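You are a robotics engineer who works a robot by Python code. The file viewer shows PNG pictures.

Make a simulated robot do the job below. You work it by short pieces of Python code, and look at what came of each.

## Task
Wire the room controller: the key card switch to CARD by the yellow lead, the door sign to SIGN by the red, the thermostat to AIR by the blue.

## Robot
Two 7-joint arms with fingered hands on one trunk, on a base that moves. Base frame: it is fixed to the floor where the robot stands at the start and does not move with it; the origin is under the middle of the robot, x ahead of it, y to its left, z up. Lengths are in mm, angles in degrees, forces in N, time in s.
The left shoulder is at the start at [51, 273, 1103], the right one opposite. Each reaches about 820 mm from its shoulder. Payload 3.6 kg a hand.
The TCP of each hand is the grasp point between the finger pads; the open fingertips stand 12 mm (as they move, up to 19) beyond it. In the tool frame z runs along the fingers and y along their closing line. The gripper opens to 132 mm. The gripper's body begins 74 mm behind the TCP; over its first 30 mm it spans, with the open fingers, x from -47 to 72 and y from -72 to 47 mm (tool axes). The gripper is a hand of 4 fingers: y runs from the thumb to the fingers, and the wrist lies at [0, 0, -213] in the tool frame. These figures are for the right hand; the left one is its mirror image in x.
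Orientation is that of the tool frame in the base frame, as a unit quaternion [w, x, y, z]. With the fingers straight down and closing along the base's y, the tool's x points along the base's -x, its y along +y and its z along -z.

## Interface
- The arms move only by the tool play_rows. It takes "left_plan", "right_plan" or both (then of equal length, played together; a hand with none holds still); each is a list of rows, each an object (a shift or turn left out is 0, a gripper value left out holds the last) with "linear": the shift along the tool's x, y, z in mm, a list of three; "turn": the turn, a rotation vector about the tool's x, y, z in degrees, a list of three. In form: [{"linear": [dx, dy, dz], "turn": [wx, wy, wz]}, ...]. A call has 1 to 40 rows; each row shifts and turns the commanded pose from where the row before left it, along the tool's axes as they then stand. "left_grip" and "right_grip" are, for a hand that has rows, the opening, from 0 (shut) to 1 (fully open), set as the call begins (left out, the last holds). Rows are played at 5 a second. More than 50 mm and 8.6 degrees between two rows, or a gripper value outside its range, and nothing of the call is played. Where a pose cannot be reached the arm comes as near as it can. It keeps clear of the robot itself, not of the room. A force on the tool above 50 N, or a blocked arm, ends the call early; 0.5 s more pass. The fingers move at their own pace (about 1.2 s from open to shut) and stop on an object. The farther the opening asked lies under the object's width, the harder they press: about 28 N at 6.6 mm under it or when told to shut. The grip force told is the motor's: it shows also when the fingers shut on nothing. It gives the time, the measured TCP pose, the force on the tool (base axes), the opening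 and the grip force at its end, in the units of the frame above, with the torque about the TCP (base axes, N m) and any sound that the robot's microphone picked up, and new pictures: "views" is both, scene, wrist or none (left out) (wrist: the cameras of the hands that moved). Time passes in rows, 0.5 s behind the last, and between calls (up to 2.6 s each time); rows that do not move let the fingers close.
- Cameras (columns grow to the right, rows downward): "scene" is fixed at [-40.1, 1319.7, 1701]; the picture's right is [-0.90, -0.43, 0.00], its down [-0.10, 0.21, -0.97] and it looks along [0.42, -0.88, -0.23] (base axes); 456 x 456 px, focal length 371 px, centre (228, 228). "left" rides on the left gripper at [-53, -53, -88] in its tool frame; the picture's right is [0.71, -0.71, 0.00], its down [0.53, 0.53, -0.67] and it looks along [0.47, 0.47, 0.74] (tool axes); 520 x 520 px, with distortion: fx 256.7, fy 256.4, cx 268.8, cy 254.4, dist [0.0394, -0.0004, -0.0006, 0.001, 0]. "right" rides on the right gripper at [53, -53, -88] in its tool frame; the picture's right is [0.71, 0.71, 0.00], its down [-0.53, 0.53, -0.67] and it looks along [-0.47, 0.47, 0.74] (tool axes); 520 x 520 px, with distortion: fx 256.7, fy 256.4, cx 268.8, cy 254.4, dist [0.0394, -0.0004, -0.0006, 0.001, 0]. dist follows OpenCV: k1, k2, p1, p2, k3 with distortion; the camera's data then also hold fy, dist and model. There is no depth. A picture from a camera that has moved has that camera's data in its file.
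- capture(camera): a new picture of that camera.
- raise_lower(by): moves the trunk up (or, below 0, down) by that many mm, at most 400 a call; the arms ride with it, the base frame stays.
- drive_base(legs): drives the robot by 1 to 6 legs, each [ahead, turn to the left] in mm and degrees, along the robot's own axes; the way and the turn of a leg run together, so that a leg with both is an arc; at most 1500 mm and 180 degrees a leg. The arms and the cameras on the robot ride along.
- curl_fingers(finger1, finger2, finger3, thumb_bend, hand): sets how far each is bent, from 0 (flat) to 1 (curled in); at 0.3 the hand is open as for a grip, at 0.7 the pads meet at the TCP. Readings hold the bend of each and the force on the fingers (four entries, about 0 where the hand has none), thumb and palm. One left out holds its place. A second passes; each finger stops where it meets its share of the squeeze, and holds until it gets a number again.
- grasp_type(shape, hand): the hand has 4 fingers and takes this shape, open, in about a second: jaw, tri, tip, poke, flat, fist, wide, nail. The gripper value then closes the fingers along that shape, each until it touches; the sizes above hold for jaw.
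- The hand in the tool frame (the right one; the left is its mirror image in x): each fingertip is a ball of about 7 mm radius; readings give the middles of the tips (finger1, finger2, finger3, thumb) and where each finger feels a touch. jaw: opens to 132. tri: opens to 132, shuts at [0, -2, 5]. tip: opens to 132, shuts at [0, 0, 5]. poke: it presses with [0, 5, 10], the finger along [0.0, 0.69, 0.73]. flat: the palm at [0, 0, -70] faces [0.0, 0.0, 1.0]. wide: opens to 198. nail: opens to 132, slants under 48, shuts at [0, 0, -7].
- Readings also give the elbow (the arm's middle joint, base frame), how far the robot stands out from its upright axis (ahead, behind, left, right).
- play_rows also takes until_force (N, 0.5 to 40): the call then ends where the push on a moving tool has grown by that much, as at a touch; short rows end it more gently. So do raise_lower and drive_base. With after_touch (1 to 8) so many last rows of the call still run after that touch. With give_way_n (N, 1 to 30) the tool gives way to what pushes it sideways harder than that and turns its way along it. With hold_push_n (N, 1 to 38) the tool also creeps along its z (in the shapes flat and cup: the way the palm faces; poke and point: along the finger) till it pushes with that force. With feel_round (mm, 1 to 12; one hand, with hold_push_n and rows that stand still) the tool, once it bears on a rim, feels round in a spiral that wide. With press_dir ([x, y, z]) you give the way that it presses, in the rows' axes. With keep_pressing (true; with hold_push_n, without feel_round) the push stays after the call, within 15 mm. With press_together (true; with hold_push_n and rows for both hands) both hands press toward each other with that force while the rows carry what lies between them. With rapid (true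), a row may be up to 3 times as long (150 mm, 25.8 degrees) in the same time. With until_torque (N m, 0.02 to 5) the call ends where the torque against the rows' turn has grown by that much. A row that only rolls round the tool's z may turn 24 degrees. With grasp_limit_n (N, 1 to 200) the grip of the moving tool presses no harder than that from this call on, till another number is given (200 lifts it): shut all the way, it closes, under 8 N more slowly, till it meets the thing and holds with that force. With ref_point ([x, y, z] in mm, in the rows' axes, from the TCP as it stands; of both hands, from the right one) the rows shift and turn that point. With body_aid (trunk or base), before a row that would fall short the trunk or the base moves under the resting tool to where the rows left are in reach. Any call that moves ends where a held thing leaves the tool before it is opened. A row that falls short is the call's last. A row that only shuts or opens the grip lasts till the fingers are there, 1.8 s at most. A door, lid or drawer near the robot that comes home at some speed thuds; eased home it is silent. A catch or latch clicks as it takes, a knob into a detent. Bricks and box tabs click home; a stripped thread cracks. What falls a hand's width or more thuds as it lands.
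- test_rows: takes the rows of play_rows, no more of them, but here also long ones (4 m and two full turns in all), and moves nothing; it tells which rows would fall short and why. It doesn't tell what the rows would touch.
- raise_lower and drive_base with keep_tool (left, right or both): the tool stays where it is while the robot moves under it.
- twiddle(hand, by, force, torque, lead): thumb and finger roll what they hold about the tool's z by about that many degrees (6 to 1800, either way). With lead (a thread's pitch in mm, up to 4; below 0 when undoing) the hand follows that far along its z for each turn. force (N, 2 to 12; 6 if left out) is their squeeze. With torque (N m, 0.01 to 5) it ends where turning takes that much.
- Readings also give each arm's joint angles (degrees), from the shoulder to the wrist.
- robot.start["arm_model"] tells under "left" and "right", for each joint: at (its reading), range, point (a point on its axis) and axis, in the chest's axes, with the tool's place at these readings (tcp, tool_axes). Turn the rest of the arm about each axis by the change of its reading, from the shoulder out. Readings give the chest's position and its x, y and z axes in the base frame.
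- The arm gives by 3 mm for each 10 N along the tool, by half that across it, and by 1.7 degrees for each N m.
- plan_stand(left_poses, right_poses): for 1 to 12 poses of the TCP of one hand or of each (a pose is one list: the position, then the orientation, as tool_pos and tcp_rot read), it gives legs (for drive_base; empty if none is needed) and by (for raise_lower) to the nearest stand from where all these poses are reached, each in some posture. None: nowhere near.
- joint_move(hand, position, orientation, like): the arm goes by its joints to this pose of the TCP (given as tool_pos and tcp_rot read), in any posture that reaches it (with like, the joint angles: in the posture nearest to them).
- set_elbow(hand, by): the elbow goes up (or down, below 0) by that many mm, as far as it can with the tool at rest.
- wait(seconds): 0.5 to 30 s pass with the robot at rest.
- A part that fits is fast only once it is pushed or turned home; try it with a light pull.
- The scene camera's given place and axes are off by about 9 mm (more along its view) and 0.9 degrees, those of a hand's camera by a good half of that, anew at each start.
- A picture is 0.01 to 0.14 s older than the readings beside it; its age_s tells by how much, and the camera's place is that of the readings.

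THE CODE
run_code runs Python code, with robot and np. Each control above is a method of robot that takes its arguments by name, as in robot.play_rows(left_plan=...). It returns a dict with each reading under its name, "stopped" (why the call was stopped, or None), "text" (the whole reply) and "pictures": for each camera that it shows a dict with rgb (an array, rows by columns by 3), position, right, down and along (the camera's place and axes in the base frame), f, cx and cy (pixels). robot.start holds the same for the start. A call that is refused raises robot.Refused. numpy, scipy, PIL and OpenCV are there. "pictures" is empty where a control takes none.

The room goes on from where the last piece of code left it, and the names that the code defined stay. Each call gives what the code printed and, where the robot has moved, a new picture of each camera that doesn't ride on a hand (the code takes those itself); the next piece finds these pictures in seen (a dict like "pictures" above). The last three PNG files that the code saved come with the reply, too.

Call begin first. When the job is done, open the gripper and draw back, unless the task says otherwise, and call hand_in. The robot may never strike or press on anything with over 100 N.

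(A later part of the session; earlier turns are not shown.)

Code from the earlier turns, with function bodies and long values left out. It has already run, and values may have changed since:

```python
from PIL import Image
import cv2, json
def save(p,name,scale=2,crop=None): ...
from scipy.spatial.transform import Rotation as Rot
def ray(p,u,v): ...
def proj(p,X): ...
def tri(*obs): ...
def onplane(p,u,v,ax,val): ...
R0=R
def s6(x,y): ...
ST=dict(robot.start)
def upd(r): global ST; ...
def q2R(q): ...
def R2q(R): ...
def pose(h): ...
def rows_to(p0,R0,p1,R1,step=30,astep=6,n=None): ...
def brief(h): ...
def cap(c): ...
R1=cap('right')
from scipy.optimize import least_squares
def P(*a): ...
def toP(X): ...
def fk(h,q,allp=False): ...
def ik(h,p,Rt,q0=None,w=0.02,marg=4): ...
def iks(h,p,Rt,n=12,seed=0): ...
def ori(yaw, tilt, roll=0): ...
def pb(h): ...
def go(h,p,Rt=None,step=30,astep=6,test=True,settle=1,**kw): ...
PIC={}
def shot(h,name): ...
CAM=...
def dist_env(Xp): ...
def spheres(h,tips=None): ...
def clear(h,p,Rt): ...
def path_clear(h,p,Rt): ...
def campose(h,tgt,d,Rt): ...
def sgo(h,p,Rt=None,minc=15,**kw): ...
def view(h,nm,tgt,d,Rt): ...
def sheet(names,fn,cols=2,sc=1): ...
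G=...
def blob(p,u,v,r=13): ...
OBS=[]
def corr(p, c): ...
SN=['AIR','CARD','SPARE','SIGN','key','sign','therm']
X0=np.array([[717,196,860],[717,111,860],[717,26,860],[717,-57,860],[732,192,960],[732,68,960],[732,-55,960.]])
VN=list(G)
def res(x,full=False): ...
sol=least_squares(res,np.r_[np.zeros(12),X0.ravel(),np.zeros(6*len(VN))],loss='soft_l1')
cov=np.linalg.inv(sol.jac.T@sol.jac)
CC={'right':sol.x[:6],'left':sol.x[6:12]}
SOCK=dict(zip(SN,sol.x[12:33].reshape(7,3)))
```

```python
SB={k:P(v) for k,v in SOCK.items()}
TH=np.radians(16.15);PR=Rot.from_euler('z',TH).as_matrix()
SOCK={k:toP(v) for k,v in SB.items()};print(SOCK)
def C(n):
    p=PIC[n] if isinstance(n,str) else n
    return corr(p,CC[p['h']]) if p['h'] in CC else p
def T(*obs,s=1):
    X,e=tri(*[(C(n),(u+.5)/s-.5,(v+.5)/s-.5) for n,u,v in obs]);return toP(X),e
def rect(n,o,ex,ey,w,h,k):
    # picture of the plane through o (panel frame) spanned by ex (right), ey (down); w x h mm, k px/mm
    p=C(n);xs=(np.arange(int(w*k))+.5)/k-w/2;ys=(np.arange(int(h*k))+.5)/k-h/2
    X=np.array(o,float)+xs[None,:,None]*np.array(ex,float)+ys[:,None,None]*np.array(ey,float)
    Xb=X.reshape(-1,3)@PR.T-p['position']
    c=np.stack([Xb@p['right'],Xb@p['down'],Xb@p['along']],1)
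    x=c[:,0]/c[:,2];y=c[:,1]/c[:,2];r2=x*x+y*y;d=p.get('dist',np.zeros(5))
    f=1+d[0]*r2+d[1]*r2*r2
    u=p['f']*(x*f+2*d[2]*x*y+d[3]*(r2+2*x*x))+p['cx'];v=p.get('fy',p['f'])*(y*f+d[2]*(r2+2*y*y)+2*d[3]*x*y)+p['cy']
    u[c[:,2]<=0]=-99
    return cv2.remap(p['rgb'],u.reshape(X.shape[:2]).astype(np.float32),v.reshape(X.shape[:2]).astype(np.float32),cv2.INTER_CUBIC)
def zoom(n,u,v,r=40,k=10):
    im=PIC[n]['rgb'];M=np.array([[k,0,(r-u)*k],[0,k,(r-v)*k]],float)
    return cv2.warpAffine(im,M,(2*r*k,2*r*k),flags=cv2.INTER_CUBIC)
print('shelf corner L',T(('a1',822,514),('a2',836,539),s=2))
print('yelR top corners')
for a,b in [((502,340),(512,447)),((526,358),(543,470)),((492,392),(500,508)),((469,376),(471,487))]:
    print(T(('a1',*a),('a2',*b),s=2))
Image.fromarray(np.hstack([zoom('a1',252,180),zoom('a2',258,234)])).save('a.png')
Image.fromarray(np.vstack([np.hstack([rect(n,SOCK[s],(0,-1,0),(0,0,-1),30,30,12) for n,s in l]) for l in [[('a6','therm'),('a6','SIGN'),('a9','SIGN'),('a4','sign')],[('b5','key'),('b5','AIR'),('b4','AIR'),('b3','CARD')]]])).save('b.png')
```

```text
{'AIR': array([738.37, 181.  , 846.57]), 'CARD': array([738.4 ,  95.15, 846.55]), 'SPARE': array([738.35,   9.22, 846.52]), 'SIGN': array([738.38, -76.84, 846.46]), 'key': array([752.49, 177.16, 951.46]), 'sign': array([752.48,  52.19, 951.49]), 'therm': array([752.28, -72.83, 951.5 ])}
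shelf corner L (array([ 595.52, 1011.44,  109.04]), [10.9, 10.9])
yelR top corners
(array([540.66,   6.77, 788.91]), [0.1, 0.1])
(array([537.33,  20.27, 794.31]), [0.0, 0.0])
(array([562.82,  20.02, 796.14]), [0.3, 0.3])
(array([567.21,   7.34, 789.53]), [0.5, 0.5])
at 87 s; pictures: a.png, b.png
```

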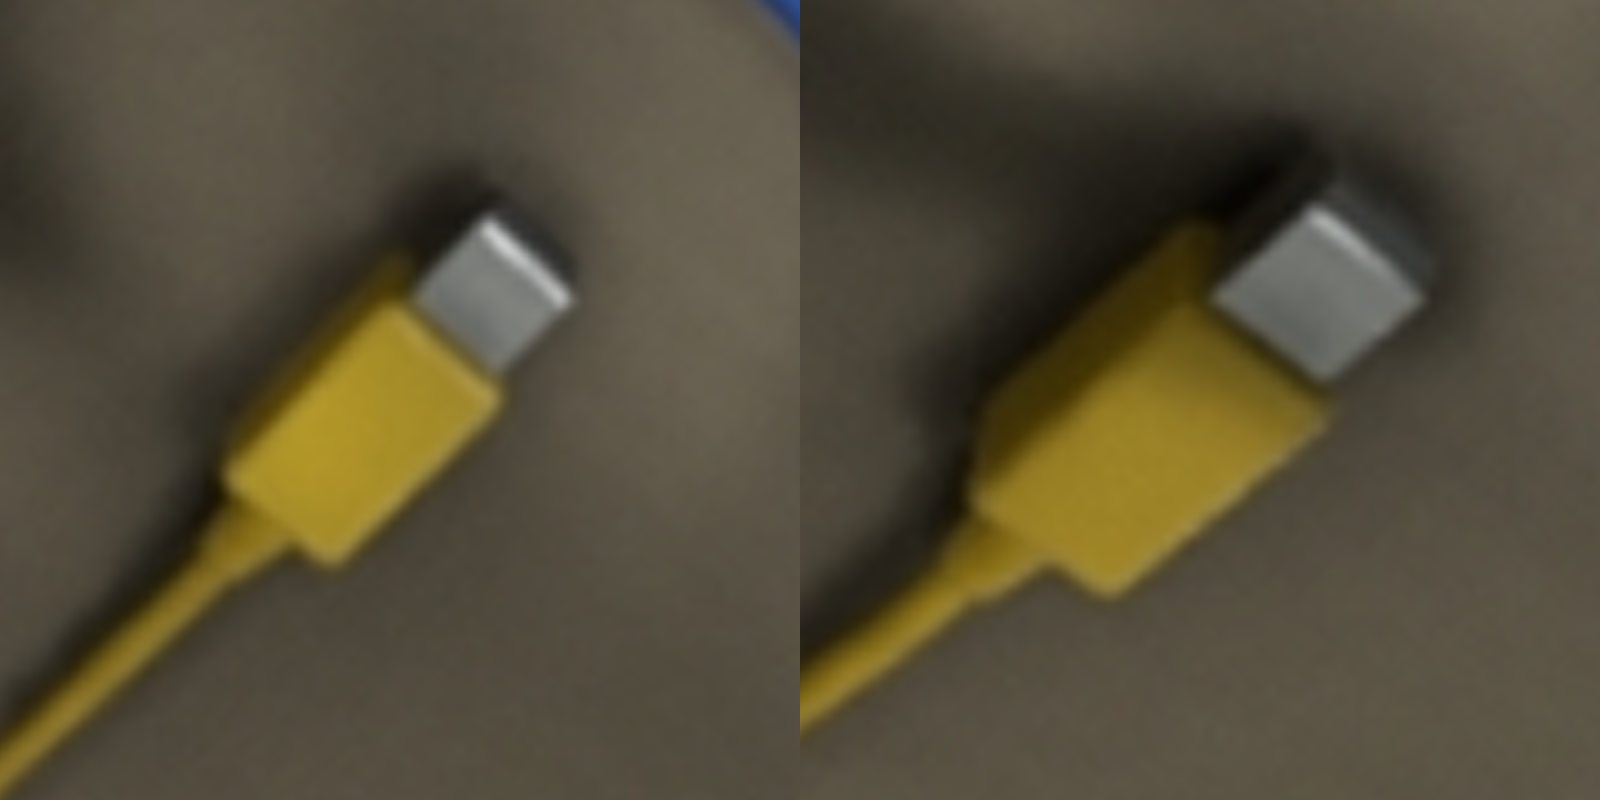

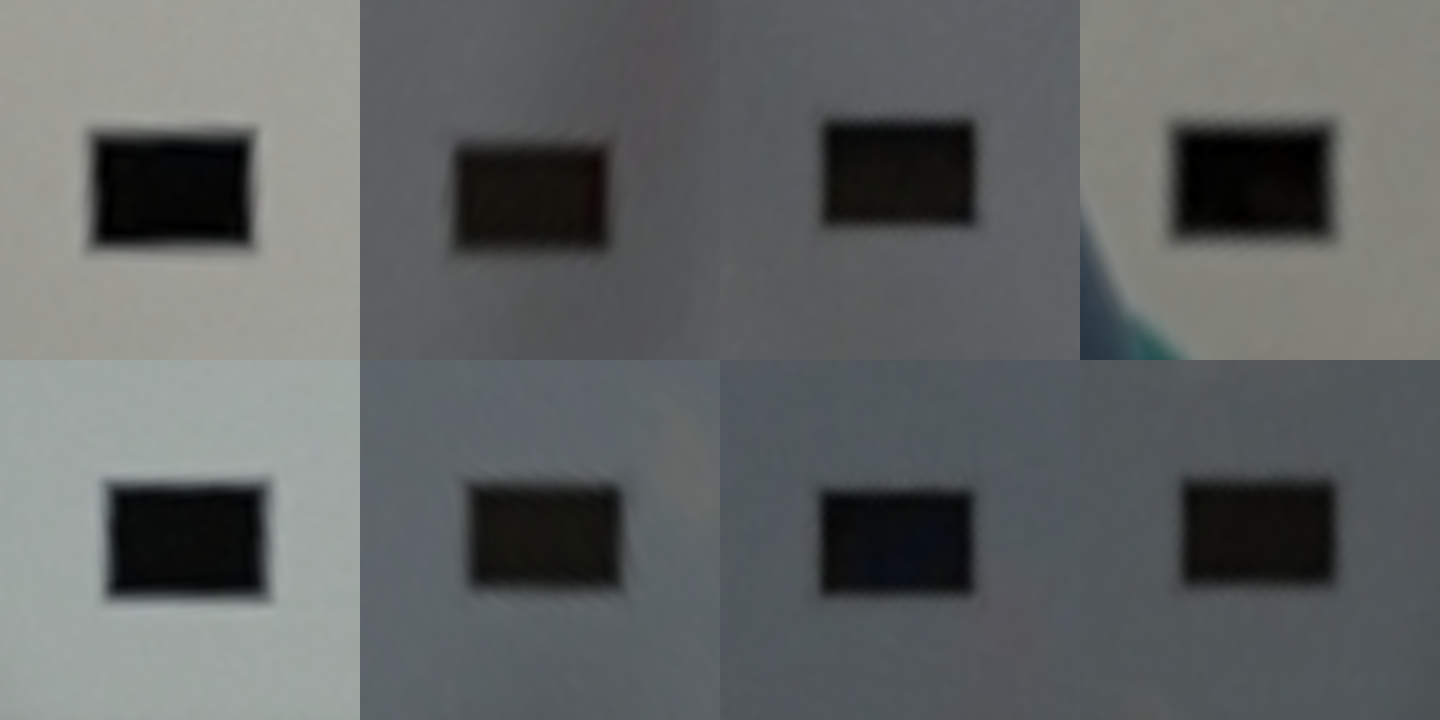

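```python
def zp(u0,v0,x,y,r=40,k=10): return (u0-r+x/k, v0-r+y/k)
for a,b in [((390,297),(388,300)),((503,393),(531,412)),((335,567),(310,600)),((222,478),(172,500)),((488,211),(515,201)),((578,297),(627,297)),((500,375),(525,380)),((413,295),(412,295))]:
    print(T(('a1',*zp(252,180,*a)),('a2',*zp(258,234,*b))))
print('corner',T(('a1',822/2,514/2),('a0',609/2,391/2)) if 'a0' in PIC else '')
R1['h']='right';PIC['a0']=R1;R0['h']='right';PIC['a00']=R0
print('cornerL',T(('a1',822,514),('a0',610,391),('a00',692,483),s=2))
print('cornerR',T(('a0',264,57),('a00',403,336),s=2))
print('backL',T(('a1',526,675),('a2',539,772),('a3',779,516),('a5',729,440),s=2))
print('backR',T(('a1',50,438),('a3',331,211),('a4',497,291),s=2))
def topview(n,z=786,o=(620,52),w=440,h=340,k=2.5,grid=True):
    im=rect(n,(o[0],o[1],z),(0,-1,0),(-1,0,0),w,h,k).copy()
    if grid:
        st=50 if w>150 else 10
        for t in np.arange(np.ceil((o[1]-w/2)/st)*st,o[1]+w/2,st):
            x=int((o[1]+w/2-t)*k);cv2.line(im,(x,0),(x,8),(255,255,255),1);cv2.putText(im,'%d'%t,(x-12,22),0,.4,(255,255,255),1)
        for nn in np.arange(np.ceil((o[0]-h/2)/st)*st,o[0]+h/2,st):
            y=int((o[0]+h/2-nn)*k);cv2.line(im,(0,y),(8,y),(255,255,255),1);cv2.putText(im,'%d'%nn,(10,y+4),0,.4,(255,255,255),1)
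    return im
Image.fromarray(topview('a1')).save('a.png');Image.fromarray(topview('a00')).save('b.png')
```

```text
(array([539.19,   6.38, 791.79]), [0.4, 0.4])
(array([538.06,  20.57, 793.96]), [0.2, 0.2])
(array([565.15,  21.2 , 793.67]), [0.2, 0.2])
(array([566.17,   6.77, 791.85]), [0.5, 0.5])
(array([526.35,   7.62, 791.1 ]), [0.2, 0.2])
(array([526.62,  19.86, 790.96]), [0.0, 0.0])
(array([538.39,  20.25, 789.85]), [0.1, 0.1])
(array([537.97,   7.98, 790.79]), [0.1, 0.1])
corner 
cornerL (array([487.38, 251.02, 773.63]), [0.5, 1.6, 1.3])
cornerR (array([ 488.86, -142.09,  762.92]), [5.5, 5.5])
backL (array([781.13, 247.81, 778.22]), [1.5, 1.1, 0.8, 1.3])
backR (array([ 781.14, -141.7 ,  778.01]), [0.5, 0.4, 0.5])
at 87 s; pictures: a.png, b.png
```

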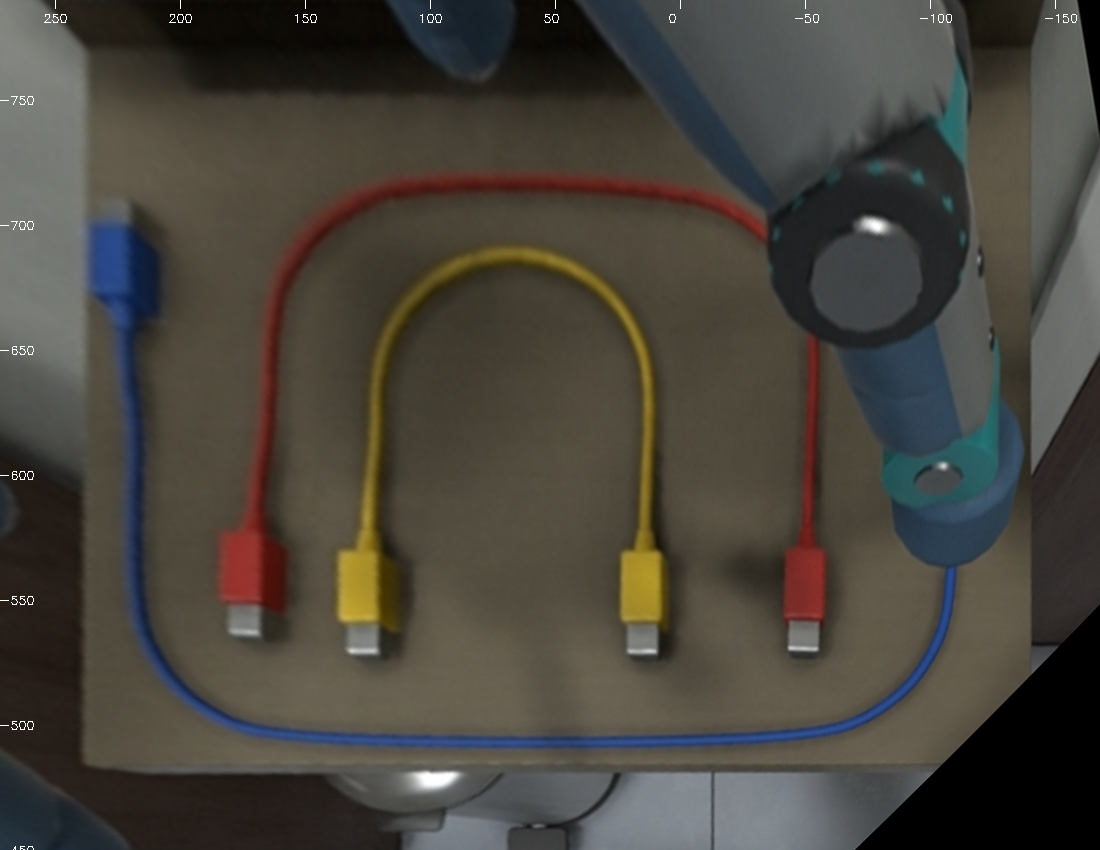

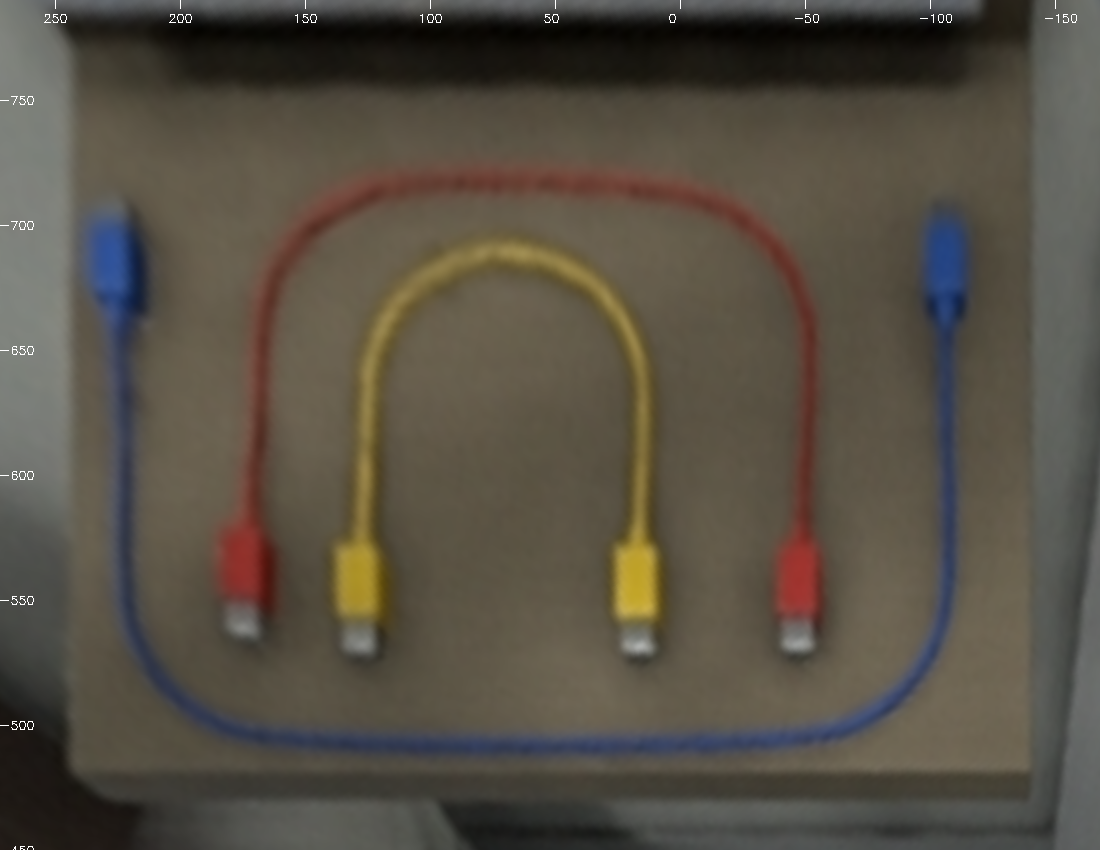

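```python
ZS=779.5
BOX=[((483,-143,ZS-20),(790,250,ZS)),((738,-122,820),(790,226,900)),((752,-125,925),(790,230,1035)),((780,-143,760),(800,250,1055)),((792,-2000,0),(900,2000,2500)),((778,-30,1090),(800,75,1195))]
def lookR(h,along,zdir):
    # tool orientation whose camera looks along 'along' and whose tool z leans toward zdir (panel frame)
    a=CAM[h]['a']/np.linalg.norm(CAM[h]['a']);b=np.array([0,0,1.])-a*a[2];b/=np.linalg.norm(b)
    A=P(along);A/=np.linalg.norm(A);B=P(zdir);B=B-A*(A@B);B/=np.linalg.norm(B)
    return np.stack([A,B,np.cross(A,B)],1)@np.stack([a,b,np.cross(a,b)],1).T
sgo('left',P(560,290,1080),ori(-15,55,250));pb('left')
sgo('right',P(580,-10,1000),ori(0,0));pb('right')
upd(robot.curl_fingers(finger1=1,hand='right'));upd(robot.curl_fingers(finger3=1,hand='right'))
r=upd(robot.curl_fingers(finger2=0.64,thumb_bend=0.64,hand='right'));print(r['right_fingertips'])
for zd in [(1,0,0),(1,0,-1),(0,0,-1)]:
    Rt=lookR('left',(0,-1,0),zd);p=campose('left',P(580,-10,1030),240,Rt)
    print(toP(p),path_clear('left',p,Rt),ik('left',p,Rt))
```

```text
left P [ 560.37  288.52 1078.  ] z [0.79, -0.22, -0.57] x [-0.06, -0.96, 0.28] F [-0.01  0.32 -0.6 ] w 131.8 J [116, 80, -123, 143, 23, -50, -55] elb [ 305.  569. 1353.] None
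right P [580.67  -8.45 998.9 ] z [-0.01, -0.0, -1.0] x [-1.0, -0.0, 0.01] F [-0.12 -0.07 -0.3 ] w 131.7 J [87, 29, -72, 81, 90, -91, -22] elb [ 446. -262. 1212.] None
[[-16.6, 0.0, -40.3], [0.4, 19.0, 5.8], [11.8, -0.2, -18.3], [-0.6, -16.4, 4.7]]
[ 583.04  114.45 1030.  ] 119.51569110777655 (array([  80.06,   54.34, -109.35,  120.12,  -54.07,  -51.29,    1.64]), np.float64(0.03780336081553794))
[ 582.15  114.45 1027.85] 96.25421077074517 (array([ 81.92,  61.64, -91.77, 120.08,  22.91, -18.77, -28.76]), np.float64(0.01621238039400079))
[ 580.    114.45 1026.96] 106.49507019780071 (array([ 73.15,  53.45, -69.24,  97.23, 117.32, -47.74, -89.1 ]), np.float64(0.03824465072412345))
at 96 s; pictures: scene
```

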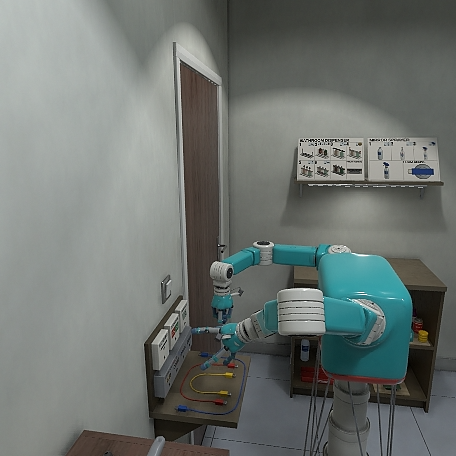

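```python
Rt=lookR('left',(0,-1,0),(1,0,-1));p=campose('left',P(580,-10,1030),245,Rt)
sgo('left',p,Rt,settle=2);pb('left');pb('right')
shot('left','c1');save(PIC['c1'],'a.png',2)
def toolview(n,h,y=0,w=200,hh=260,k=4,c=(0,-90)):
    tp,tR=pose(h);o=toP(tp+tR@np.array([c[0],y,c[1]]))
    im=rect(n,o,toP(tR[:,0]),toP(tR[:,2]),w,hh,k).copy()
    for x in range(-100,101,20):
        X=int((x-c[0]+w/2)*k);cv2.line(im,(X,0),(X,im.shape[0]),(255,255,0) if x==0 else (120,120,120),1);cv2.putText(im,str(x),(X,12),0,.4,(255,255,255),1)
    for z in range(-240,61,20):
        Y=int((z-c[1]+hh/2)*k);cv2.line(im,(0,Y),(im.shape[1],Y),(255,255,0) if z==0 else (120,120,120),1);cv2.putText(im,str(z),(2,Y),0,.4,(255,255,255),1)
    return im
Image.fromarray(toolview('c1','right')).save('b.png')
```

```text
left P [ 580.7   120.74 1028.6 ] z [0.47, -0.75, -0.47] x [0.13, -0.47, 0.87] F [-0.62  0.39  0.6 ] w 131.8 J [85, 62, -95, 121, 17, -18, -22] elb [ 387.  530. 1243.] None
right P [580.35  -8.46 999.  ] z [-0.0, 0.0, -1.0] x [-1.0, -0.0, 0.0] F [-0.35  0.94 -0.4 ] w 35.9 J [87, 29, -72, 82, 90, -91, -22] elb [ 444. -265. 1211.] None
at 98 s; pictures: scene, a.png, b.png
```

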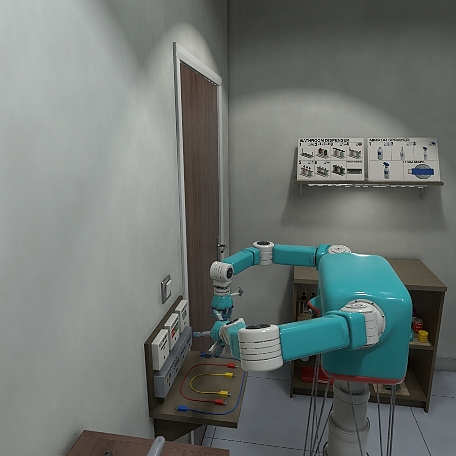

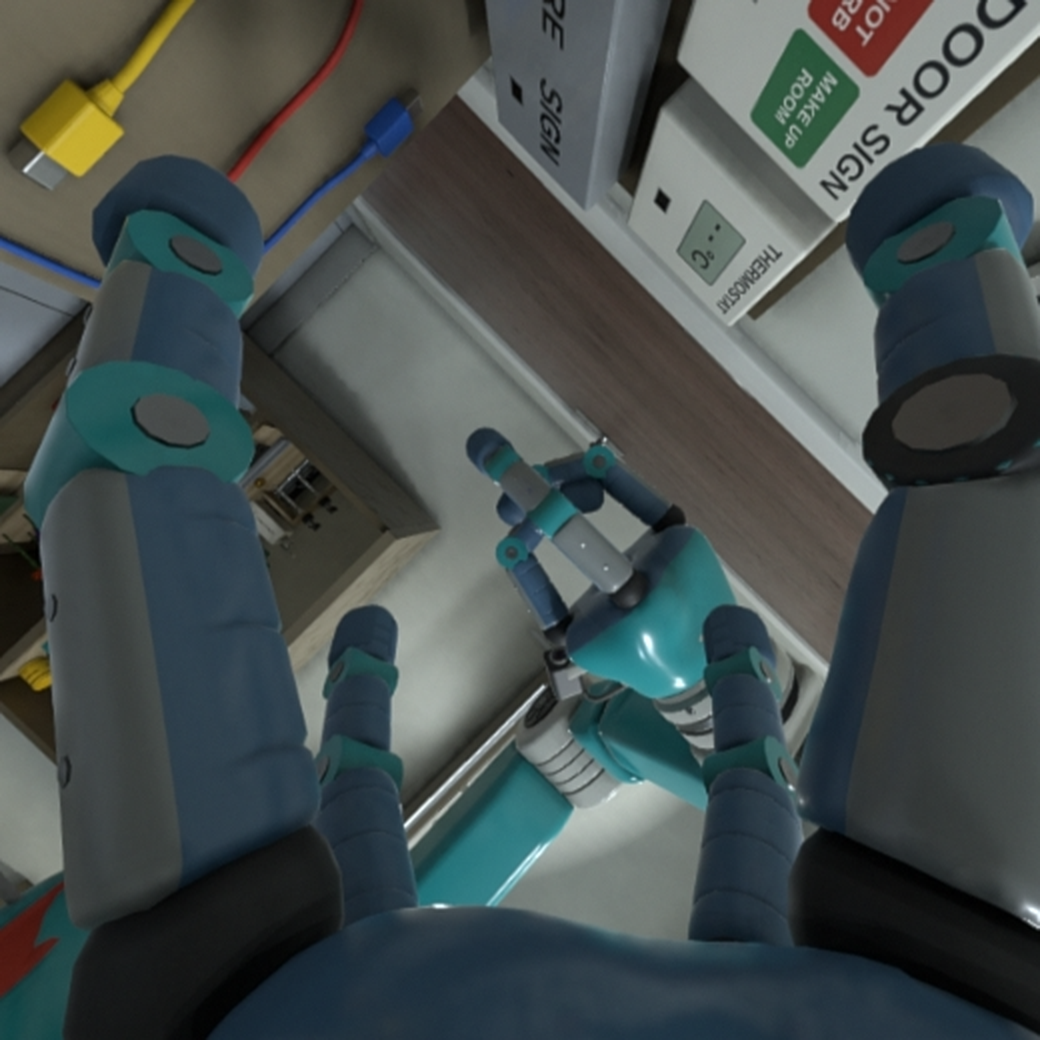

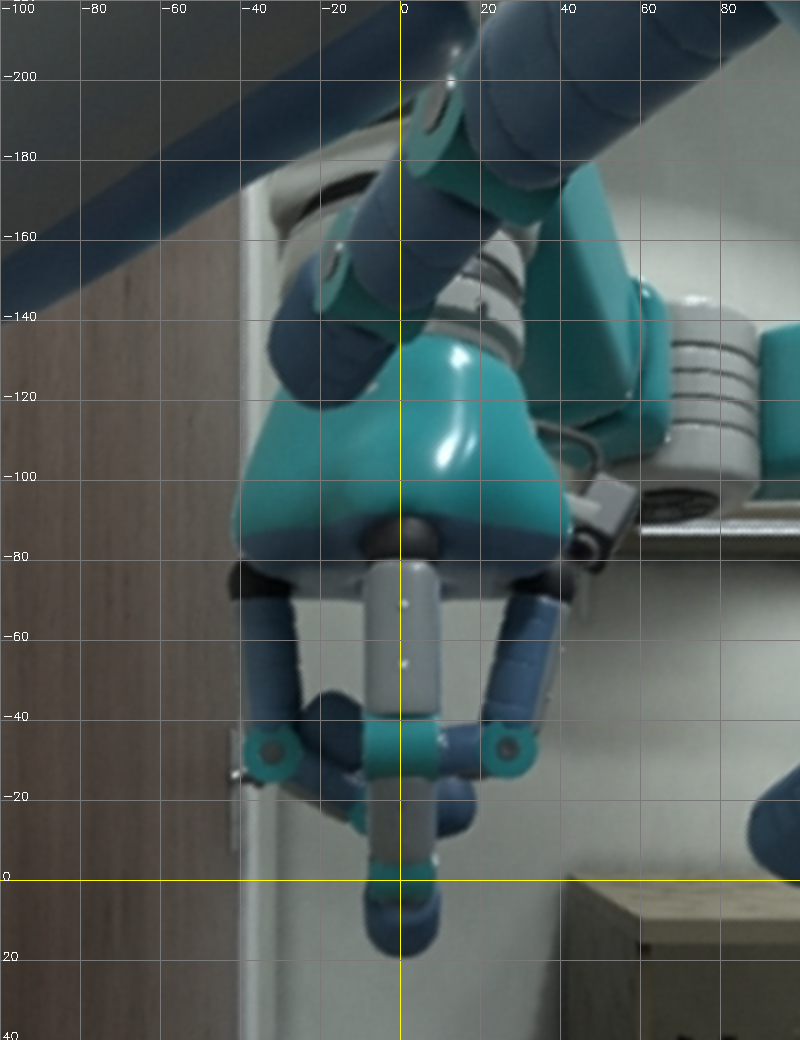

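```python
PIN=np.array([0,0,5.])
def gpose(h,X,yaw,tilt=37):
    Rt=ori(yaw,tilt,0 if h=='right' else 180);return P(X)-Rt@PIN,Rt
def track(h,poses,q=None,dz=0):
    q=np.array(ST[h+'_joint angles'] if q is None else q,float)
    for p,Rt in poses:
        q,e=ik(h,p-np.array([0,0,dz]),Rt,q,w=0.01);ps=fk(h,q,1)[2]
        print(np.round(toP(p)),np.round(q).astype(int),'err %.1f'%e,'elb',np.round(toP(ps[3])+[0,0,dz]),'wr',np.round(toP(ps[5])+[0,0,dz]))
    return q
for dz in (0,100):
    print(dz);track('right',[gpose('right',(560,123,860),y) for y in range(0,181,30)]+[gpose('right',(555,123,788),180)],dz=dz)
```

```text
0
[557. 123. 864.] [ 79   5 -90  84  38 -81  14] err 0.0 elb [ 429. -154. 1119.] wr [ 429.  123. 1034.]
[557. 121. 864.] [ 81  16 -95  94  38 -58  -6] err 0.0 elb [ 443. -210. 1144.] wr [ 446.   57. 1034.]
[558. 120. 864.] [  90   21 -107   91   52  -26  -35] err 0.0 elb [ 450. -226. 1197.] wr [ 494.    9. 1034.]
[560. 120. 864.] [ 106    9 -137   76   38   21  -20] err 0.0 elb [ 438. -146. 1258.] wr [ 560.   -8. 1034.]
[562. 120. 864.] [ 100    1 -143   49   23   54  -25] err 0.0 elb [ 432. -117. 1209.] wr [ 626.    9. 1034.]
[563. 121. 864.] [  84   -9 -105   11  -33   86  -32] err 17.5 elb [ 404.  -84. 1123.] wr [ 650.   45. 1042.]
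[563. 123. 864.] [ 85 -12 -91  11 -58  92 -53] err 46.9 elb [ 395.  -63. 1133.] wr [ 634.   84. 1060.]
[558. 123. 792.] [ 78 -13 -89  11 -65  84 -54] err 58.0 elb [ 385.  -67. 1099.] wr [615.  77. 998.]
100
[557. 123. 864.] [ 69  -2 -97  68  31 -70  15] err 0.0 elb [ 399. -135. 1162.] wr [ 429.  123. 1034.]
[557. 121. 864.] [  73    9 -104   79   29  -49   -1] err 0.0 elb [ 424. -185. 1191.] wr [ 446.   57. 1034.]
[558. 120. 864.] [  84   10 -120   76   33  -16  -13] err 0.0 elb [ 440. -182. 1244.] wr [ 494.    9. 1034.]
[560. 120. 864.] [  89    4 -134   60   22   20  -14] err 0.0 elb [ 436. -150. 1254.] wr [ 560.   -8. 1034.]
[562. 120. 864.] [  74   -9 -131   11   -3   65  -20] err 2.8 elb [ 388. -103. 1166.] wr [ 622.    8. 1035.]
[563. 121. 864.] [ 73 -10 -95  11 -50  74 -35] err 39.4 elb [ 388.  -91. 1177.] wr [ 621.   32. 1056.]
[563. 123. 864.] [ 75 -14 -90  11 -67  80 -55] err 66.9 elb [ 382.  -71. 1187.] wr [ 608.   71. 1076.]
[558. 123. 792.] [ 68 -14 -89  11 -73  70 -56] err 84.3 elb [ 368.  -76. 1156.] wr [ 582.   60. 1018.]
at 98 s; pictures: none, as the robot has not moved
```

```python
def track(h,poses,q=None,sh=(0,0,0),pr=True):
    q=np.array(ST[h+'_joint angles'] if q is None else q,float);sh=np.array(sh,float)
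    for p,Rt in poses:
        q,e=ik(h,p-P(sh),Rt,q,w=0.01);ps=fk(h,q,1)[2]
        if pr: print(np.round(toP(p)),np.round(q).astype(int),'err %.1f'%e,'elb',np.round(toP(ps[3])+sh),'wr',np.round(toP(ps[5])+sh))
    return q
print(toP(ST['chest position']),ST['robot x, y, heading'])
q0=[87,29,-72,82,90,-91,-22]
for sh in [(60,0,0),(100,0,-40)]:
    print(sh,'left arm, left plug')
    track('left',[gpose('left',(730,177,951),0),gpose('left',(600,123,860),0),gpose('left',(560,123,860),0,0),gpose('left',(560,123,860),90,0),gpose('left',(560,123,860),180,0),gpose('left',(560,123,830),180,20),gpose('left',(555,123,788),180)],q=q0,sh=sh)
```

```text
[ 102.01   55.31 1192.7 ] [78.3, 81.6, 15.4]
(60, 0, 0) left arm, left plug
[727. 177. 955.] [ 76  41 -78 100  45 -74  -7] err 0.0 elb [ 496.  444. 1172.] wr [ 599.  177. 1125.]
[597. 123. 864.] [ 66  30 -86 113  28 -88  13] err 0.0 elb [ 488.  406. 1094.] wr [ 469.  123. 1034.]
[560. 123. 865.] [ 64  29 -70  99  68 -90  -9] err 0.0 elb [ 487.  403. 1089.] wr [ 560.  123. 1078.]
[560. 123. 865.] [  52   23  -55   99   56 -103   74] err 0.0 elb [ 457.  389. 1028.] wr [ 560.  123. 1078.]
[560. 123. 865.] [  45   17  -46   99   47 -111  157] err 0.0 elb [434. 369. 993.] wr [ 560.  123. 1078.]
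[562. 123. 835.] [  50   13  -44   76   61 -111  148] err 0.0 elb [ 448.  342. 1007.] wr [ 635.  123. 1035.]
[558. 123. 792.] [  55    4  -44   43   65 -110  132] err 0.0 elb [ 456.  287. 1025.] wr [686. 123. 962.]
(100, 0, -40) left arm, left plug
[727. 177. 955.] [ 78  45 -75 111  48 -82  -3] err 0.0 elb [ 532.  458. 1151.] wr [ 599.  177. 1125.]
[597. 123. 864.] [ 69  31 -85 124  32 -97  18] err 0.0 elb [ 535.  403. 1070.] wr [ 469.  123. 1034.]
[560. 123. 865.] [ 65  31 -67 111  71 -95  -1] err 0.0 elb [ 529.  410. 1060.] wr [ 560.  123. 1078.]
[560. 123. 865.] [  53   24  -54  110   61 -109   83] err 0.0 elb [501. 394. 996.] wr [ 560.  123. 1078.]
[560. 123. 865.] [  50   23  -50  110   58 -111  168] err 8.1 elb [491. 392. 981.] wr [ 565.  129. 1075.]
[562. 123. 835.] [  52   19  -50   91   72 -111  162] err 0.0 elb [497. 373. 984.] wr [ 635.  123. 1035.]
[558. 123. 792.] [  53   14  -53   68   81 -111  150] err 0.0 elb [498. 342. 980.] wr [686. 123. 962.]
at 98 s; pictures: none, as the robot has not moved
```

```python
print('pedal',T(('a1',706,277),('a2',728,293),('a0',625,261),('a00',678,305),s=2))
print('base corner',T(('a1',742,172),('a2',768,180),('a0',641,176),s=2))
for n,u,v in [('a0',526,300),('a0',545,262),('a0',585,250)]:
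    print(toP(onplane(C(n),u/2,v/2,2,0)))
print(ST['stands out'])
```

```text
pedal (array([469.45, 390.5 ,  28.74]), [2.5, 1.2, 3.7, 3.7])
base corner (array([345.14, 274.44,  77.64]), [1.4, 1.5, 2.1])
[701.21 293.34   0.  ]
[606.77 266.23   0.  ]
[524.52 314.84   0.  ]
[558.0, 260.0, 550.0, 377.0]
at 98 s; pictures: none, as the robot has not moved
```

```python
sgo('left',P(540,260,1020),ori(-20,20,180));pb('left')
upd(robot.curl_fingers(finger2=0.3,thumb_bend=0.3,finger3=0.3,hand='right'));upd(robot.grasp_type(shape='jaw',hand='right'))
sgo('right',P(500,-150,1000),ori(0,0));pb('right')
sgo('left',P(500,250,1000),ori(0,0,180));pb('left')
r=upd(robot.drive_base(legs=[[90,0]]));pb('left');pb('right');print(toP(ST['chest position']),ST['robot x, y, heading'])
```

```text
left P [ 540.31  261.32 1021.7 ] z [0.32, -0.11, -0.94] x [0.88, -0.32, 0.34] F [-0.08 -0.29  0.1 ] w 131.8 J [119, 65, -121, 125, 86, -45, -28] elb [ 356.  503. 1378.] None
right P [ 497.8  -148.63 1000.4 ] z [-0.0, 0.0, -1.0] x [-1.0, -0.0, 0.0] F [0.  0.  0.7] w 131.7 J [79, 59, -70, 116, 92, -88, -18] elb [ 382. -416. 1226.] None
left P [500.2  248.99 999.3 ] z [0.0, 0.0, -1.0] x [1.0, -0.0, 0.0] F [ 0.49  1.32 -0.2 ] w 131.8 J [117, 56, -118, 117, 110, -56, -21] elb [ 385.  466. 1371.] None
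left P [ 588.15  248.2  1000.4 ] z [0.0, -0.0, -1.0] x [1.0, -0.0, 0.0] F [-0.53  0.67  0.5 ] w 131.8 J [117, 56, -118, 117, 110, -56, -21] elb [ 475.  466. 1371.] None
right P [ 587.81 -147.73 1001.9 ] z [0.0, -0.0, -1.0] x [-1.0, -0.0, -0.0] F [ 0.85 -0.66  0.7 ] w 131.7 J [79, 59, -70, 116, 92, -88, -17] elb [ 470. -414. 1222.] None
[ 189.96   55.24 1192.  ] [161.8, 107.9, 14.9]
at 108 s; pictures: scene
```

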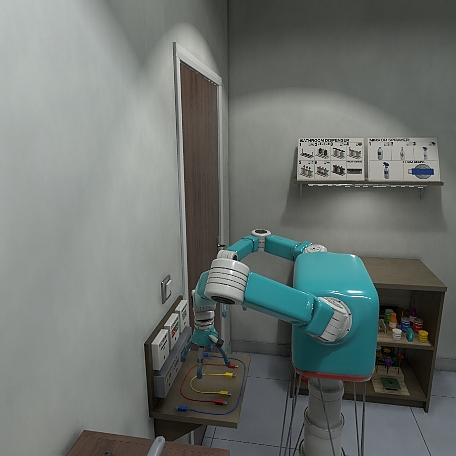

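```python
sgo('left',P(580,150,930),ori(0,0,180));pb('left');shot('left','d0')
sgo('left',P(580,150,930),ori(90,0,180));pb('left');shot('left','d1')
sgo('left',P(570,123,880),ori(175,0,180),settle=2);pb('left');shot('left','d2')
sgo('right',P(600,-90,900),ori(20,10),settle=2);pb('right');shot('right','d3')
sheet(['d0','d1','d2','d3'],'a.png',2,1.3)
```

```text
left P [579.97 149.48 928.3 ] z [0.0, 0.0, -1.0] x [1.0, 0.0, 0.0] F [-0.26 -0.55  0.1 ] w 131.8 J [110, 36, -116, 109, 104, -49, -6] elb [ 525.  366. 1327.] None
left P [581.52 150.17 930.9 ] z [-0.0, 0.0, -1.0] x [-0.0, 1.0, 0.0] F [-0.45  0.24  0.  ] w 131.8 J [119, 30, -127, 108, 116, -39, 77] elb [ 512.  329. 1362.] None
left P [569.81 122.33 880.3 ] z [-0.0, 0.0, -1.0] x [-1.0, 0.09, 0.0] F [ 0.14 -0.25 -0.2 ] w 131.8 J [124, 12, -140, 104, 137, -22, 152] elb [ 500.  235. 1351.] None
right P [597.45 -93.58 899.  ] z [0.17, 0.06, -0.98] x [-0.92, -0.34, -0.18] F [ 0.11 -0.34  0.4 ] w 131.7 J [71, 48, -78, 116, 68, -77, -27] elb [ 489. -383. 1157.] None
at 118 s; pictures: scene, a.png
```

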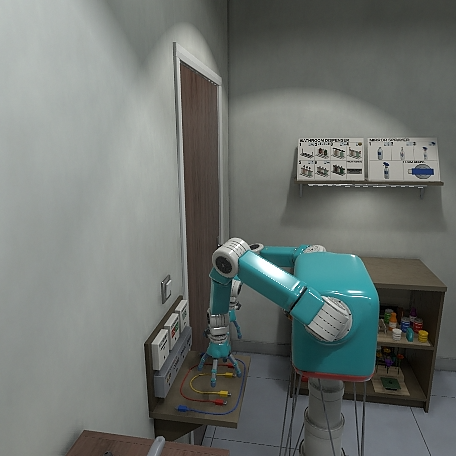

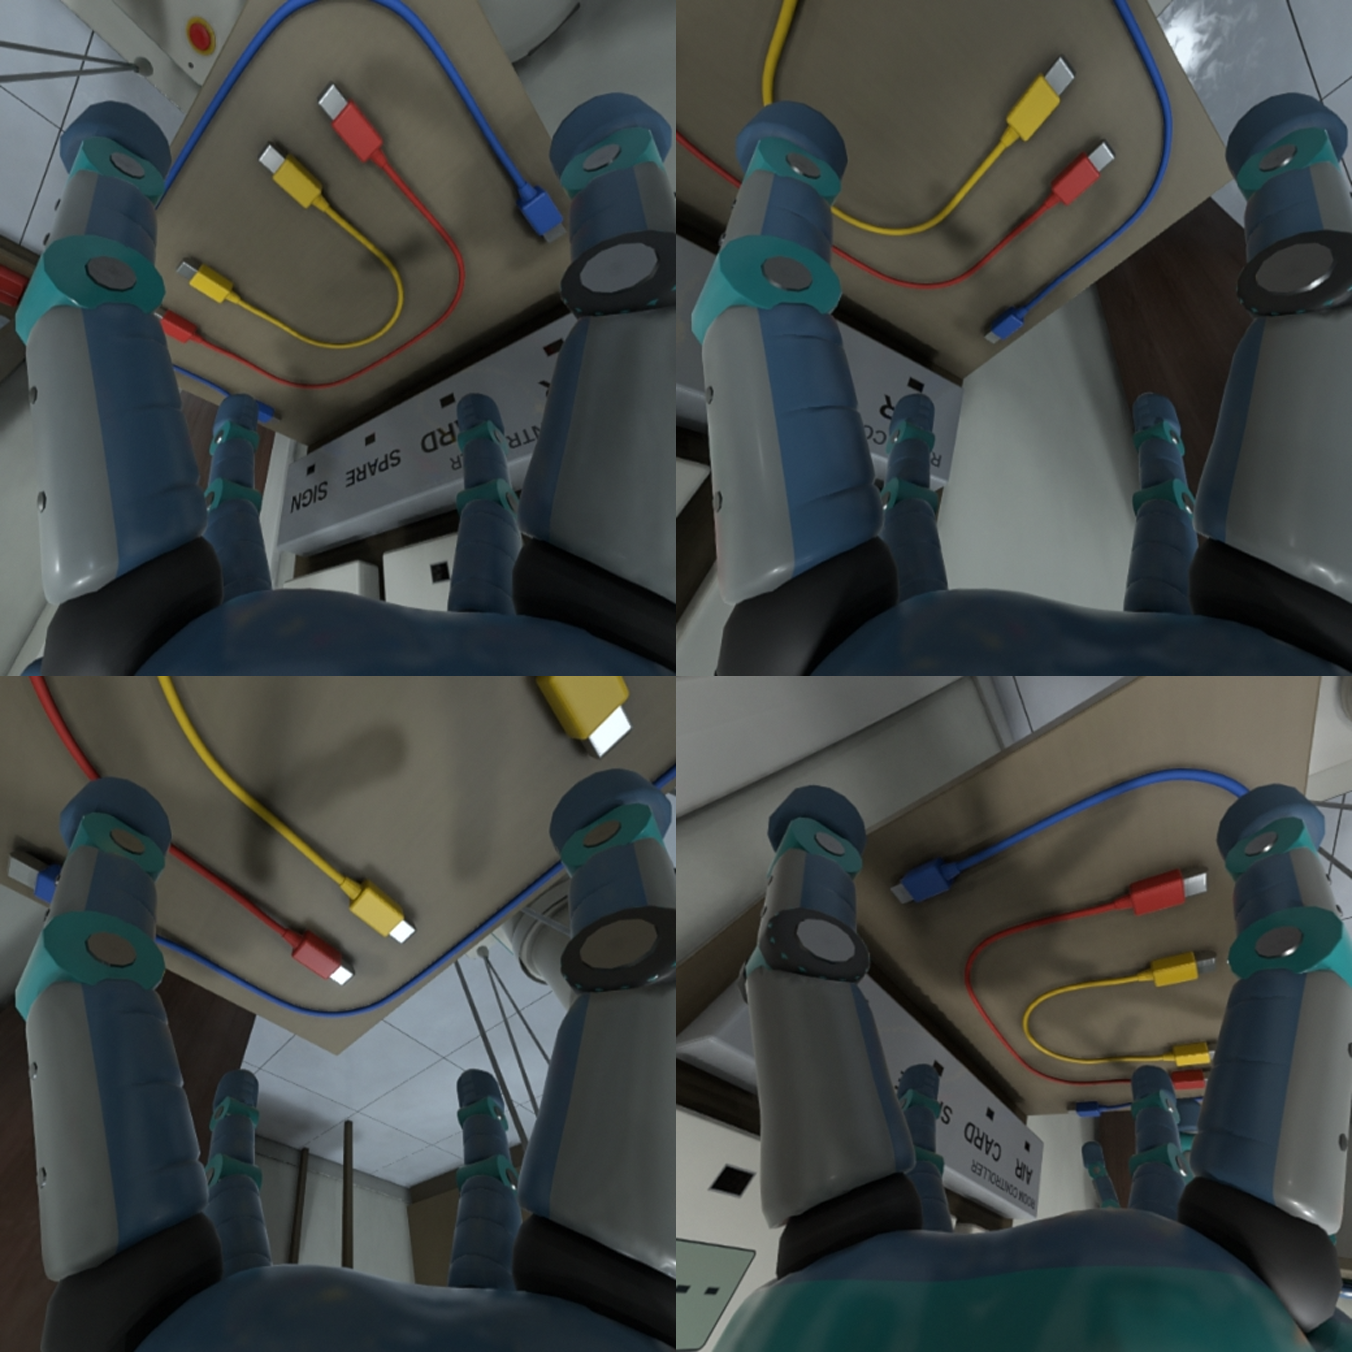

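```python
def sockres(n,names=SN):
    p=C(n);out={}
    for s in names:
        u,v=proj(p,P(SOCK[s]))[0]
        if 15<u<505 and 15<v<505:
            try:
                a,b,ar=blob(PIC[n],u,v)
                o,w=ray(p,a,b);o=toP(o);w=toP(w);X=o+w*(SOCK[s][0]-o[0])/w[0]
                out[s]=(np.round([a-u,b-v],1).tolist(),np.round((X-SOCK[s])[1:],1).tolist(),round(float(ar)))
            except Exception as e: pass
    return out
for n in ['d0','d1','d3']: print(n,sockres(n))
from scipy.spatial import ConvexHull
DIM=dict(L=27.,W=15.,H=14.,l=12.,w=12.,h=8.)
def plugR(yaw,pitch=0,roll=0): return Rot.from_euler('ZYX',[yaw,-pitch,roll],degrees=True).as_matrix()
def boxpts(x0,x1,w,h): return np.array([[x,y,z] for x in(x0,x1) for y in(-w/2,w/2) for z in(-h/2,h/2)])
def plugpts(q,D=None):
    D=D or DIM;Rp=plugR(*q[3:6])
    return boxpts(-D['L']/2,D['L']/2,D['W'],D['H'])@Rp.T+q[:3],boxpts(D['L']/2,D['L']/2+D['l'],D['w'],D['h'])@Rp.T+q[:3]
EDG=[(0,1),(0,2),(1,3),(2,3),(4,5),(4,6),(5,7),(6,7),(0,4),(1,5),(2,6),(3,7)]
def overlay(n,q,r=40,k=7,D=None,extra=None):
    p=C(n);u,v=proj(p,P(q[:3]+plugR(*q[3:6])[:,0]*5))[0];im=zoom(n,u,v,r,k).copy()
    im=np.clip(255*(im/255.)**0.75,0,255).astype(np.uint8)
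    for pts_,col in zip(plugpts(np.array(q,float),D),[(255,0,255),(0,255,255)]):
        uv=(proj(p,pts_@PR.T)-[u-r,v-r])*k
        for a,b in EDG: cv2.line(im,tuple(np.round(uv[a]).astype(int).tolist()),tuple(np.round(uv[b]).astype(int).tolist()),col,1,cv2.LINE_AA)
    if extra is not None:
        for x in (proj(p,np.atleast_2d(extra)@PR.T)-[u-r,v-r])*k: cv2.circle(im,(int(x[0]),int(x[1])),3,(0,255,0),-1)
    cv2.putText(im,n,(4,14),0,.5,(255,255,255),1);return im
def cmask(rgb,col):
    a=rgb.astype(np.float32)+3;R_,G_,B_=a[...,0],a[...,1],a[...,2]
    if col=='y': s=(np.minimum(R_,G_*1.1)-B_)/np.maximum(R_,G_);lo,hi=.35,.62
    if col=='r': s=(R_-np.maximum(G_,B_))/R_;lo,hi=.25,.55
    if col=='b': s=(B_-np.maximum(R_,G_))/B_;lo,hi=.22,.45
    return np.clip((s-lo)/(hi-lo),0,1)
def sdhull(uv,XY):
    eq=ConvexHull(uv).equations;return (XY@eq[:,:2].T+eq[:,2]).max(1)
def fitplug(names,q0,col,free=(0,1,2,3),dims=False,excl=None):
    q0=np.array(q0,float);data=[]
    for n in names:
        p=C(n);b,no=plugpts(q0);uv=proj(p,b@PR.T);lo=np.maximum(uv.min(0)-12,0).astype(int);hi=np.minimum(uv.max(0)+12,519).astype(int)
        xs,ys=np.meshgrid(np.arange(lo[0],hi[0]),np.arange(lo[1],hi[1]));XY=np.c_[xs.ravel(),ys.ravel()].astype(float)
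        M=cmask(p['rgb'],col)[ys.ravel(),xs.ravel()];data.append((p,XY,M))
    free=list(free)
    def un(x):
        q=q0.copy();q[free]=x[:len(free)];D=dict(DIM)
        if dims: D['L'],D['W'],D['H']=x[-3:]
        return q,D
    q=q0.copy();D=dict(DIM)
    for it in range(3):
        Ws=[]
        for p,XY,M in data:
            b,no=plugpts(q,D);Rp=plugR(*q[3:6])
            boot=boxpts(-D['L']/2-60,-D['L']/2,10,10)@Rp.T+q[:3]
            w=(sdhull(proj(p,no@PR.T),XY)>1.5)&(sdhull(proj(p,boot@PR.T),XY)>1.5)&(np.abs(sdhull(proj(p,b@PR.T),XY))<(9 if it==0 else 4));Ws.append(w)
        def f(x):
            q_,D_=un(x);b,no=plugpts(q_,D_)
            return np.concatenate([1/(1+np.exp(np.clip(sdhull(proj(p,b@PR.T),XY[w])/(1.0 if it==0 else .45),-30,30)))-M[w] for (p,XY,M),w in zip(data,Ws)])
        s=least_squares(f,np.r_[q[free],[D['L'],D['W'],D['H']] if dims else []],loss='soft_l1',f_scale=.3,diff_step=None,x_scale=1.)
        q,D=un(s.x)
    return q,D,np.sqrt((s.fun**2).mean())
q,D,e=fitplug(['d0','d1','d2','a1','a2'],[552,121,786.5,180,0,0],'y',dims=True);print(q,D,e)
q2,D2,e=fitplug(['d0','d3','a1','a2'],[552,14,786.5,180,0,0],'y',dims=True);print(q2,D2,e)
Image.fromarray(np.vstack([np.hstack([overlay(n,q,D=D,r=32,k=8) for n in ['d0','d1','d2']]),np.hstack([overlay(n,q2,D=D2,r=32,k=8) for n in ['d3','a1','a2']])])).save('a.png')
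```

```text
d0 {'AIR': ([-0.3, 0.2], [-0.3, 0.1], 119), 'CARD': ([0.2, 0.2], [0.2, 0.4], 77), 'SPARE': ([0.1, 0.3], [0.2, 0.5], 48), 'SIGN': ([0.2, 0.2], [0.5, 0.5], 32), 'sign': ([0.4, 0.6], [0.3, 0.5], 183), 'therm': ([-1.1, 5.5], [-1.2, 4.3], 394)}
d1 {'AIR': ([-1.5, 0.1], [-1.5, 0.9], 82), 'CARD': ([1.2, 0.3], [0.8, -0.3], 0), 'key': ([3.2, 3.2], [3.1, 1.4], 420)}
d3 {'AIR': ([-0.5, 0.8], [-1.2, 1.6], 20), 'CARD': ([-0.4, 0.8], [-0.5, 1.3], 35), 'SPARE': ([-5.9, 4.8], [-5.5, 8.9], 244), 'SIGN': ([0.1, 0.2], [0.2, 0.1], 246), 'key': ([0.3, 0.3], [0.9, 0.2], 584), 'sign': ([-1.6, -1.6], [-2.6, -0.8], 568), 'therm': ([-1.4, 1.8], [-0.1, 1.0], 411)}
[553.75 123.72 786.8  179.92   0.     0.  ] {'L': np.float64(26.34602755700927), 'W': np.float64(15.847978829658063), 'H': np.float64(12.150114219250014), 'l': 12.0, 'w': 12.0, 'h': 8.0} 0.16037632654366438
[552.78  13.95 787.14 180.64   0.     0.  ] {'L': np.float64(25.647630178358142), 'W': np.float64(16.54105727019844), 'H': np.float64(12.030377256330896), 'l': 12.0, 'w': 12.0, 'h': 8.0} 0.15246324547979587
at 118 s; pictures: a.png
```

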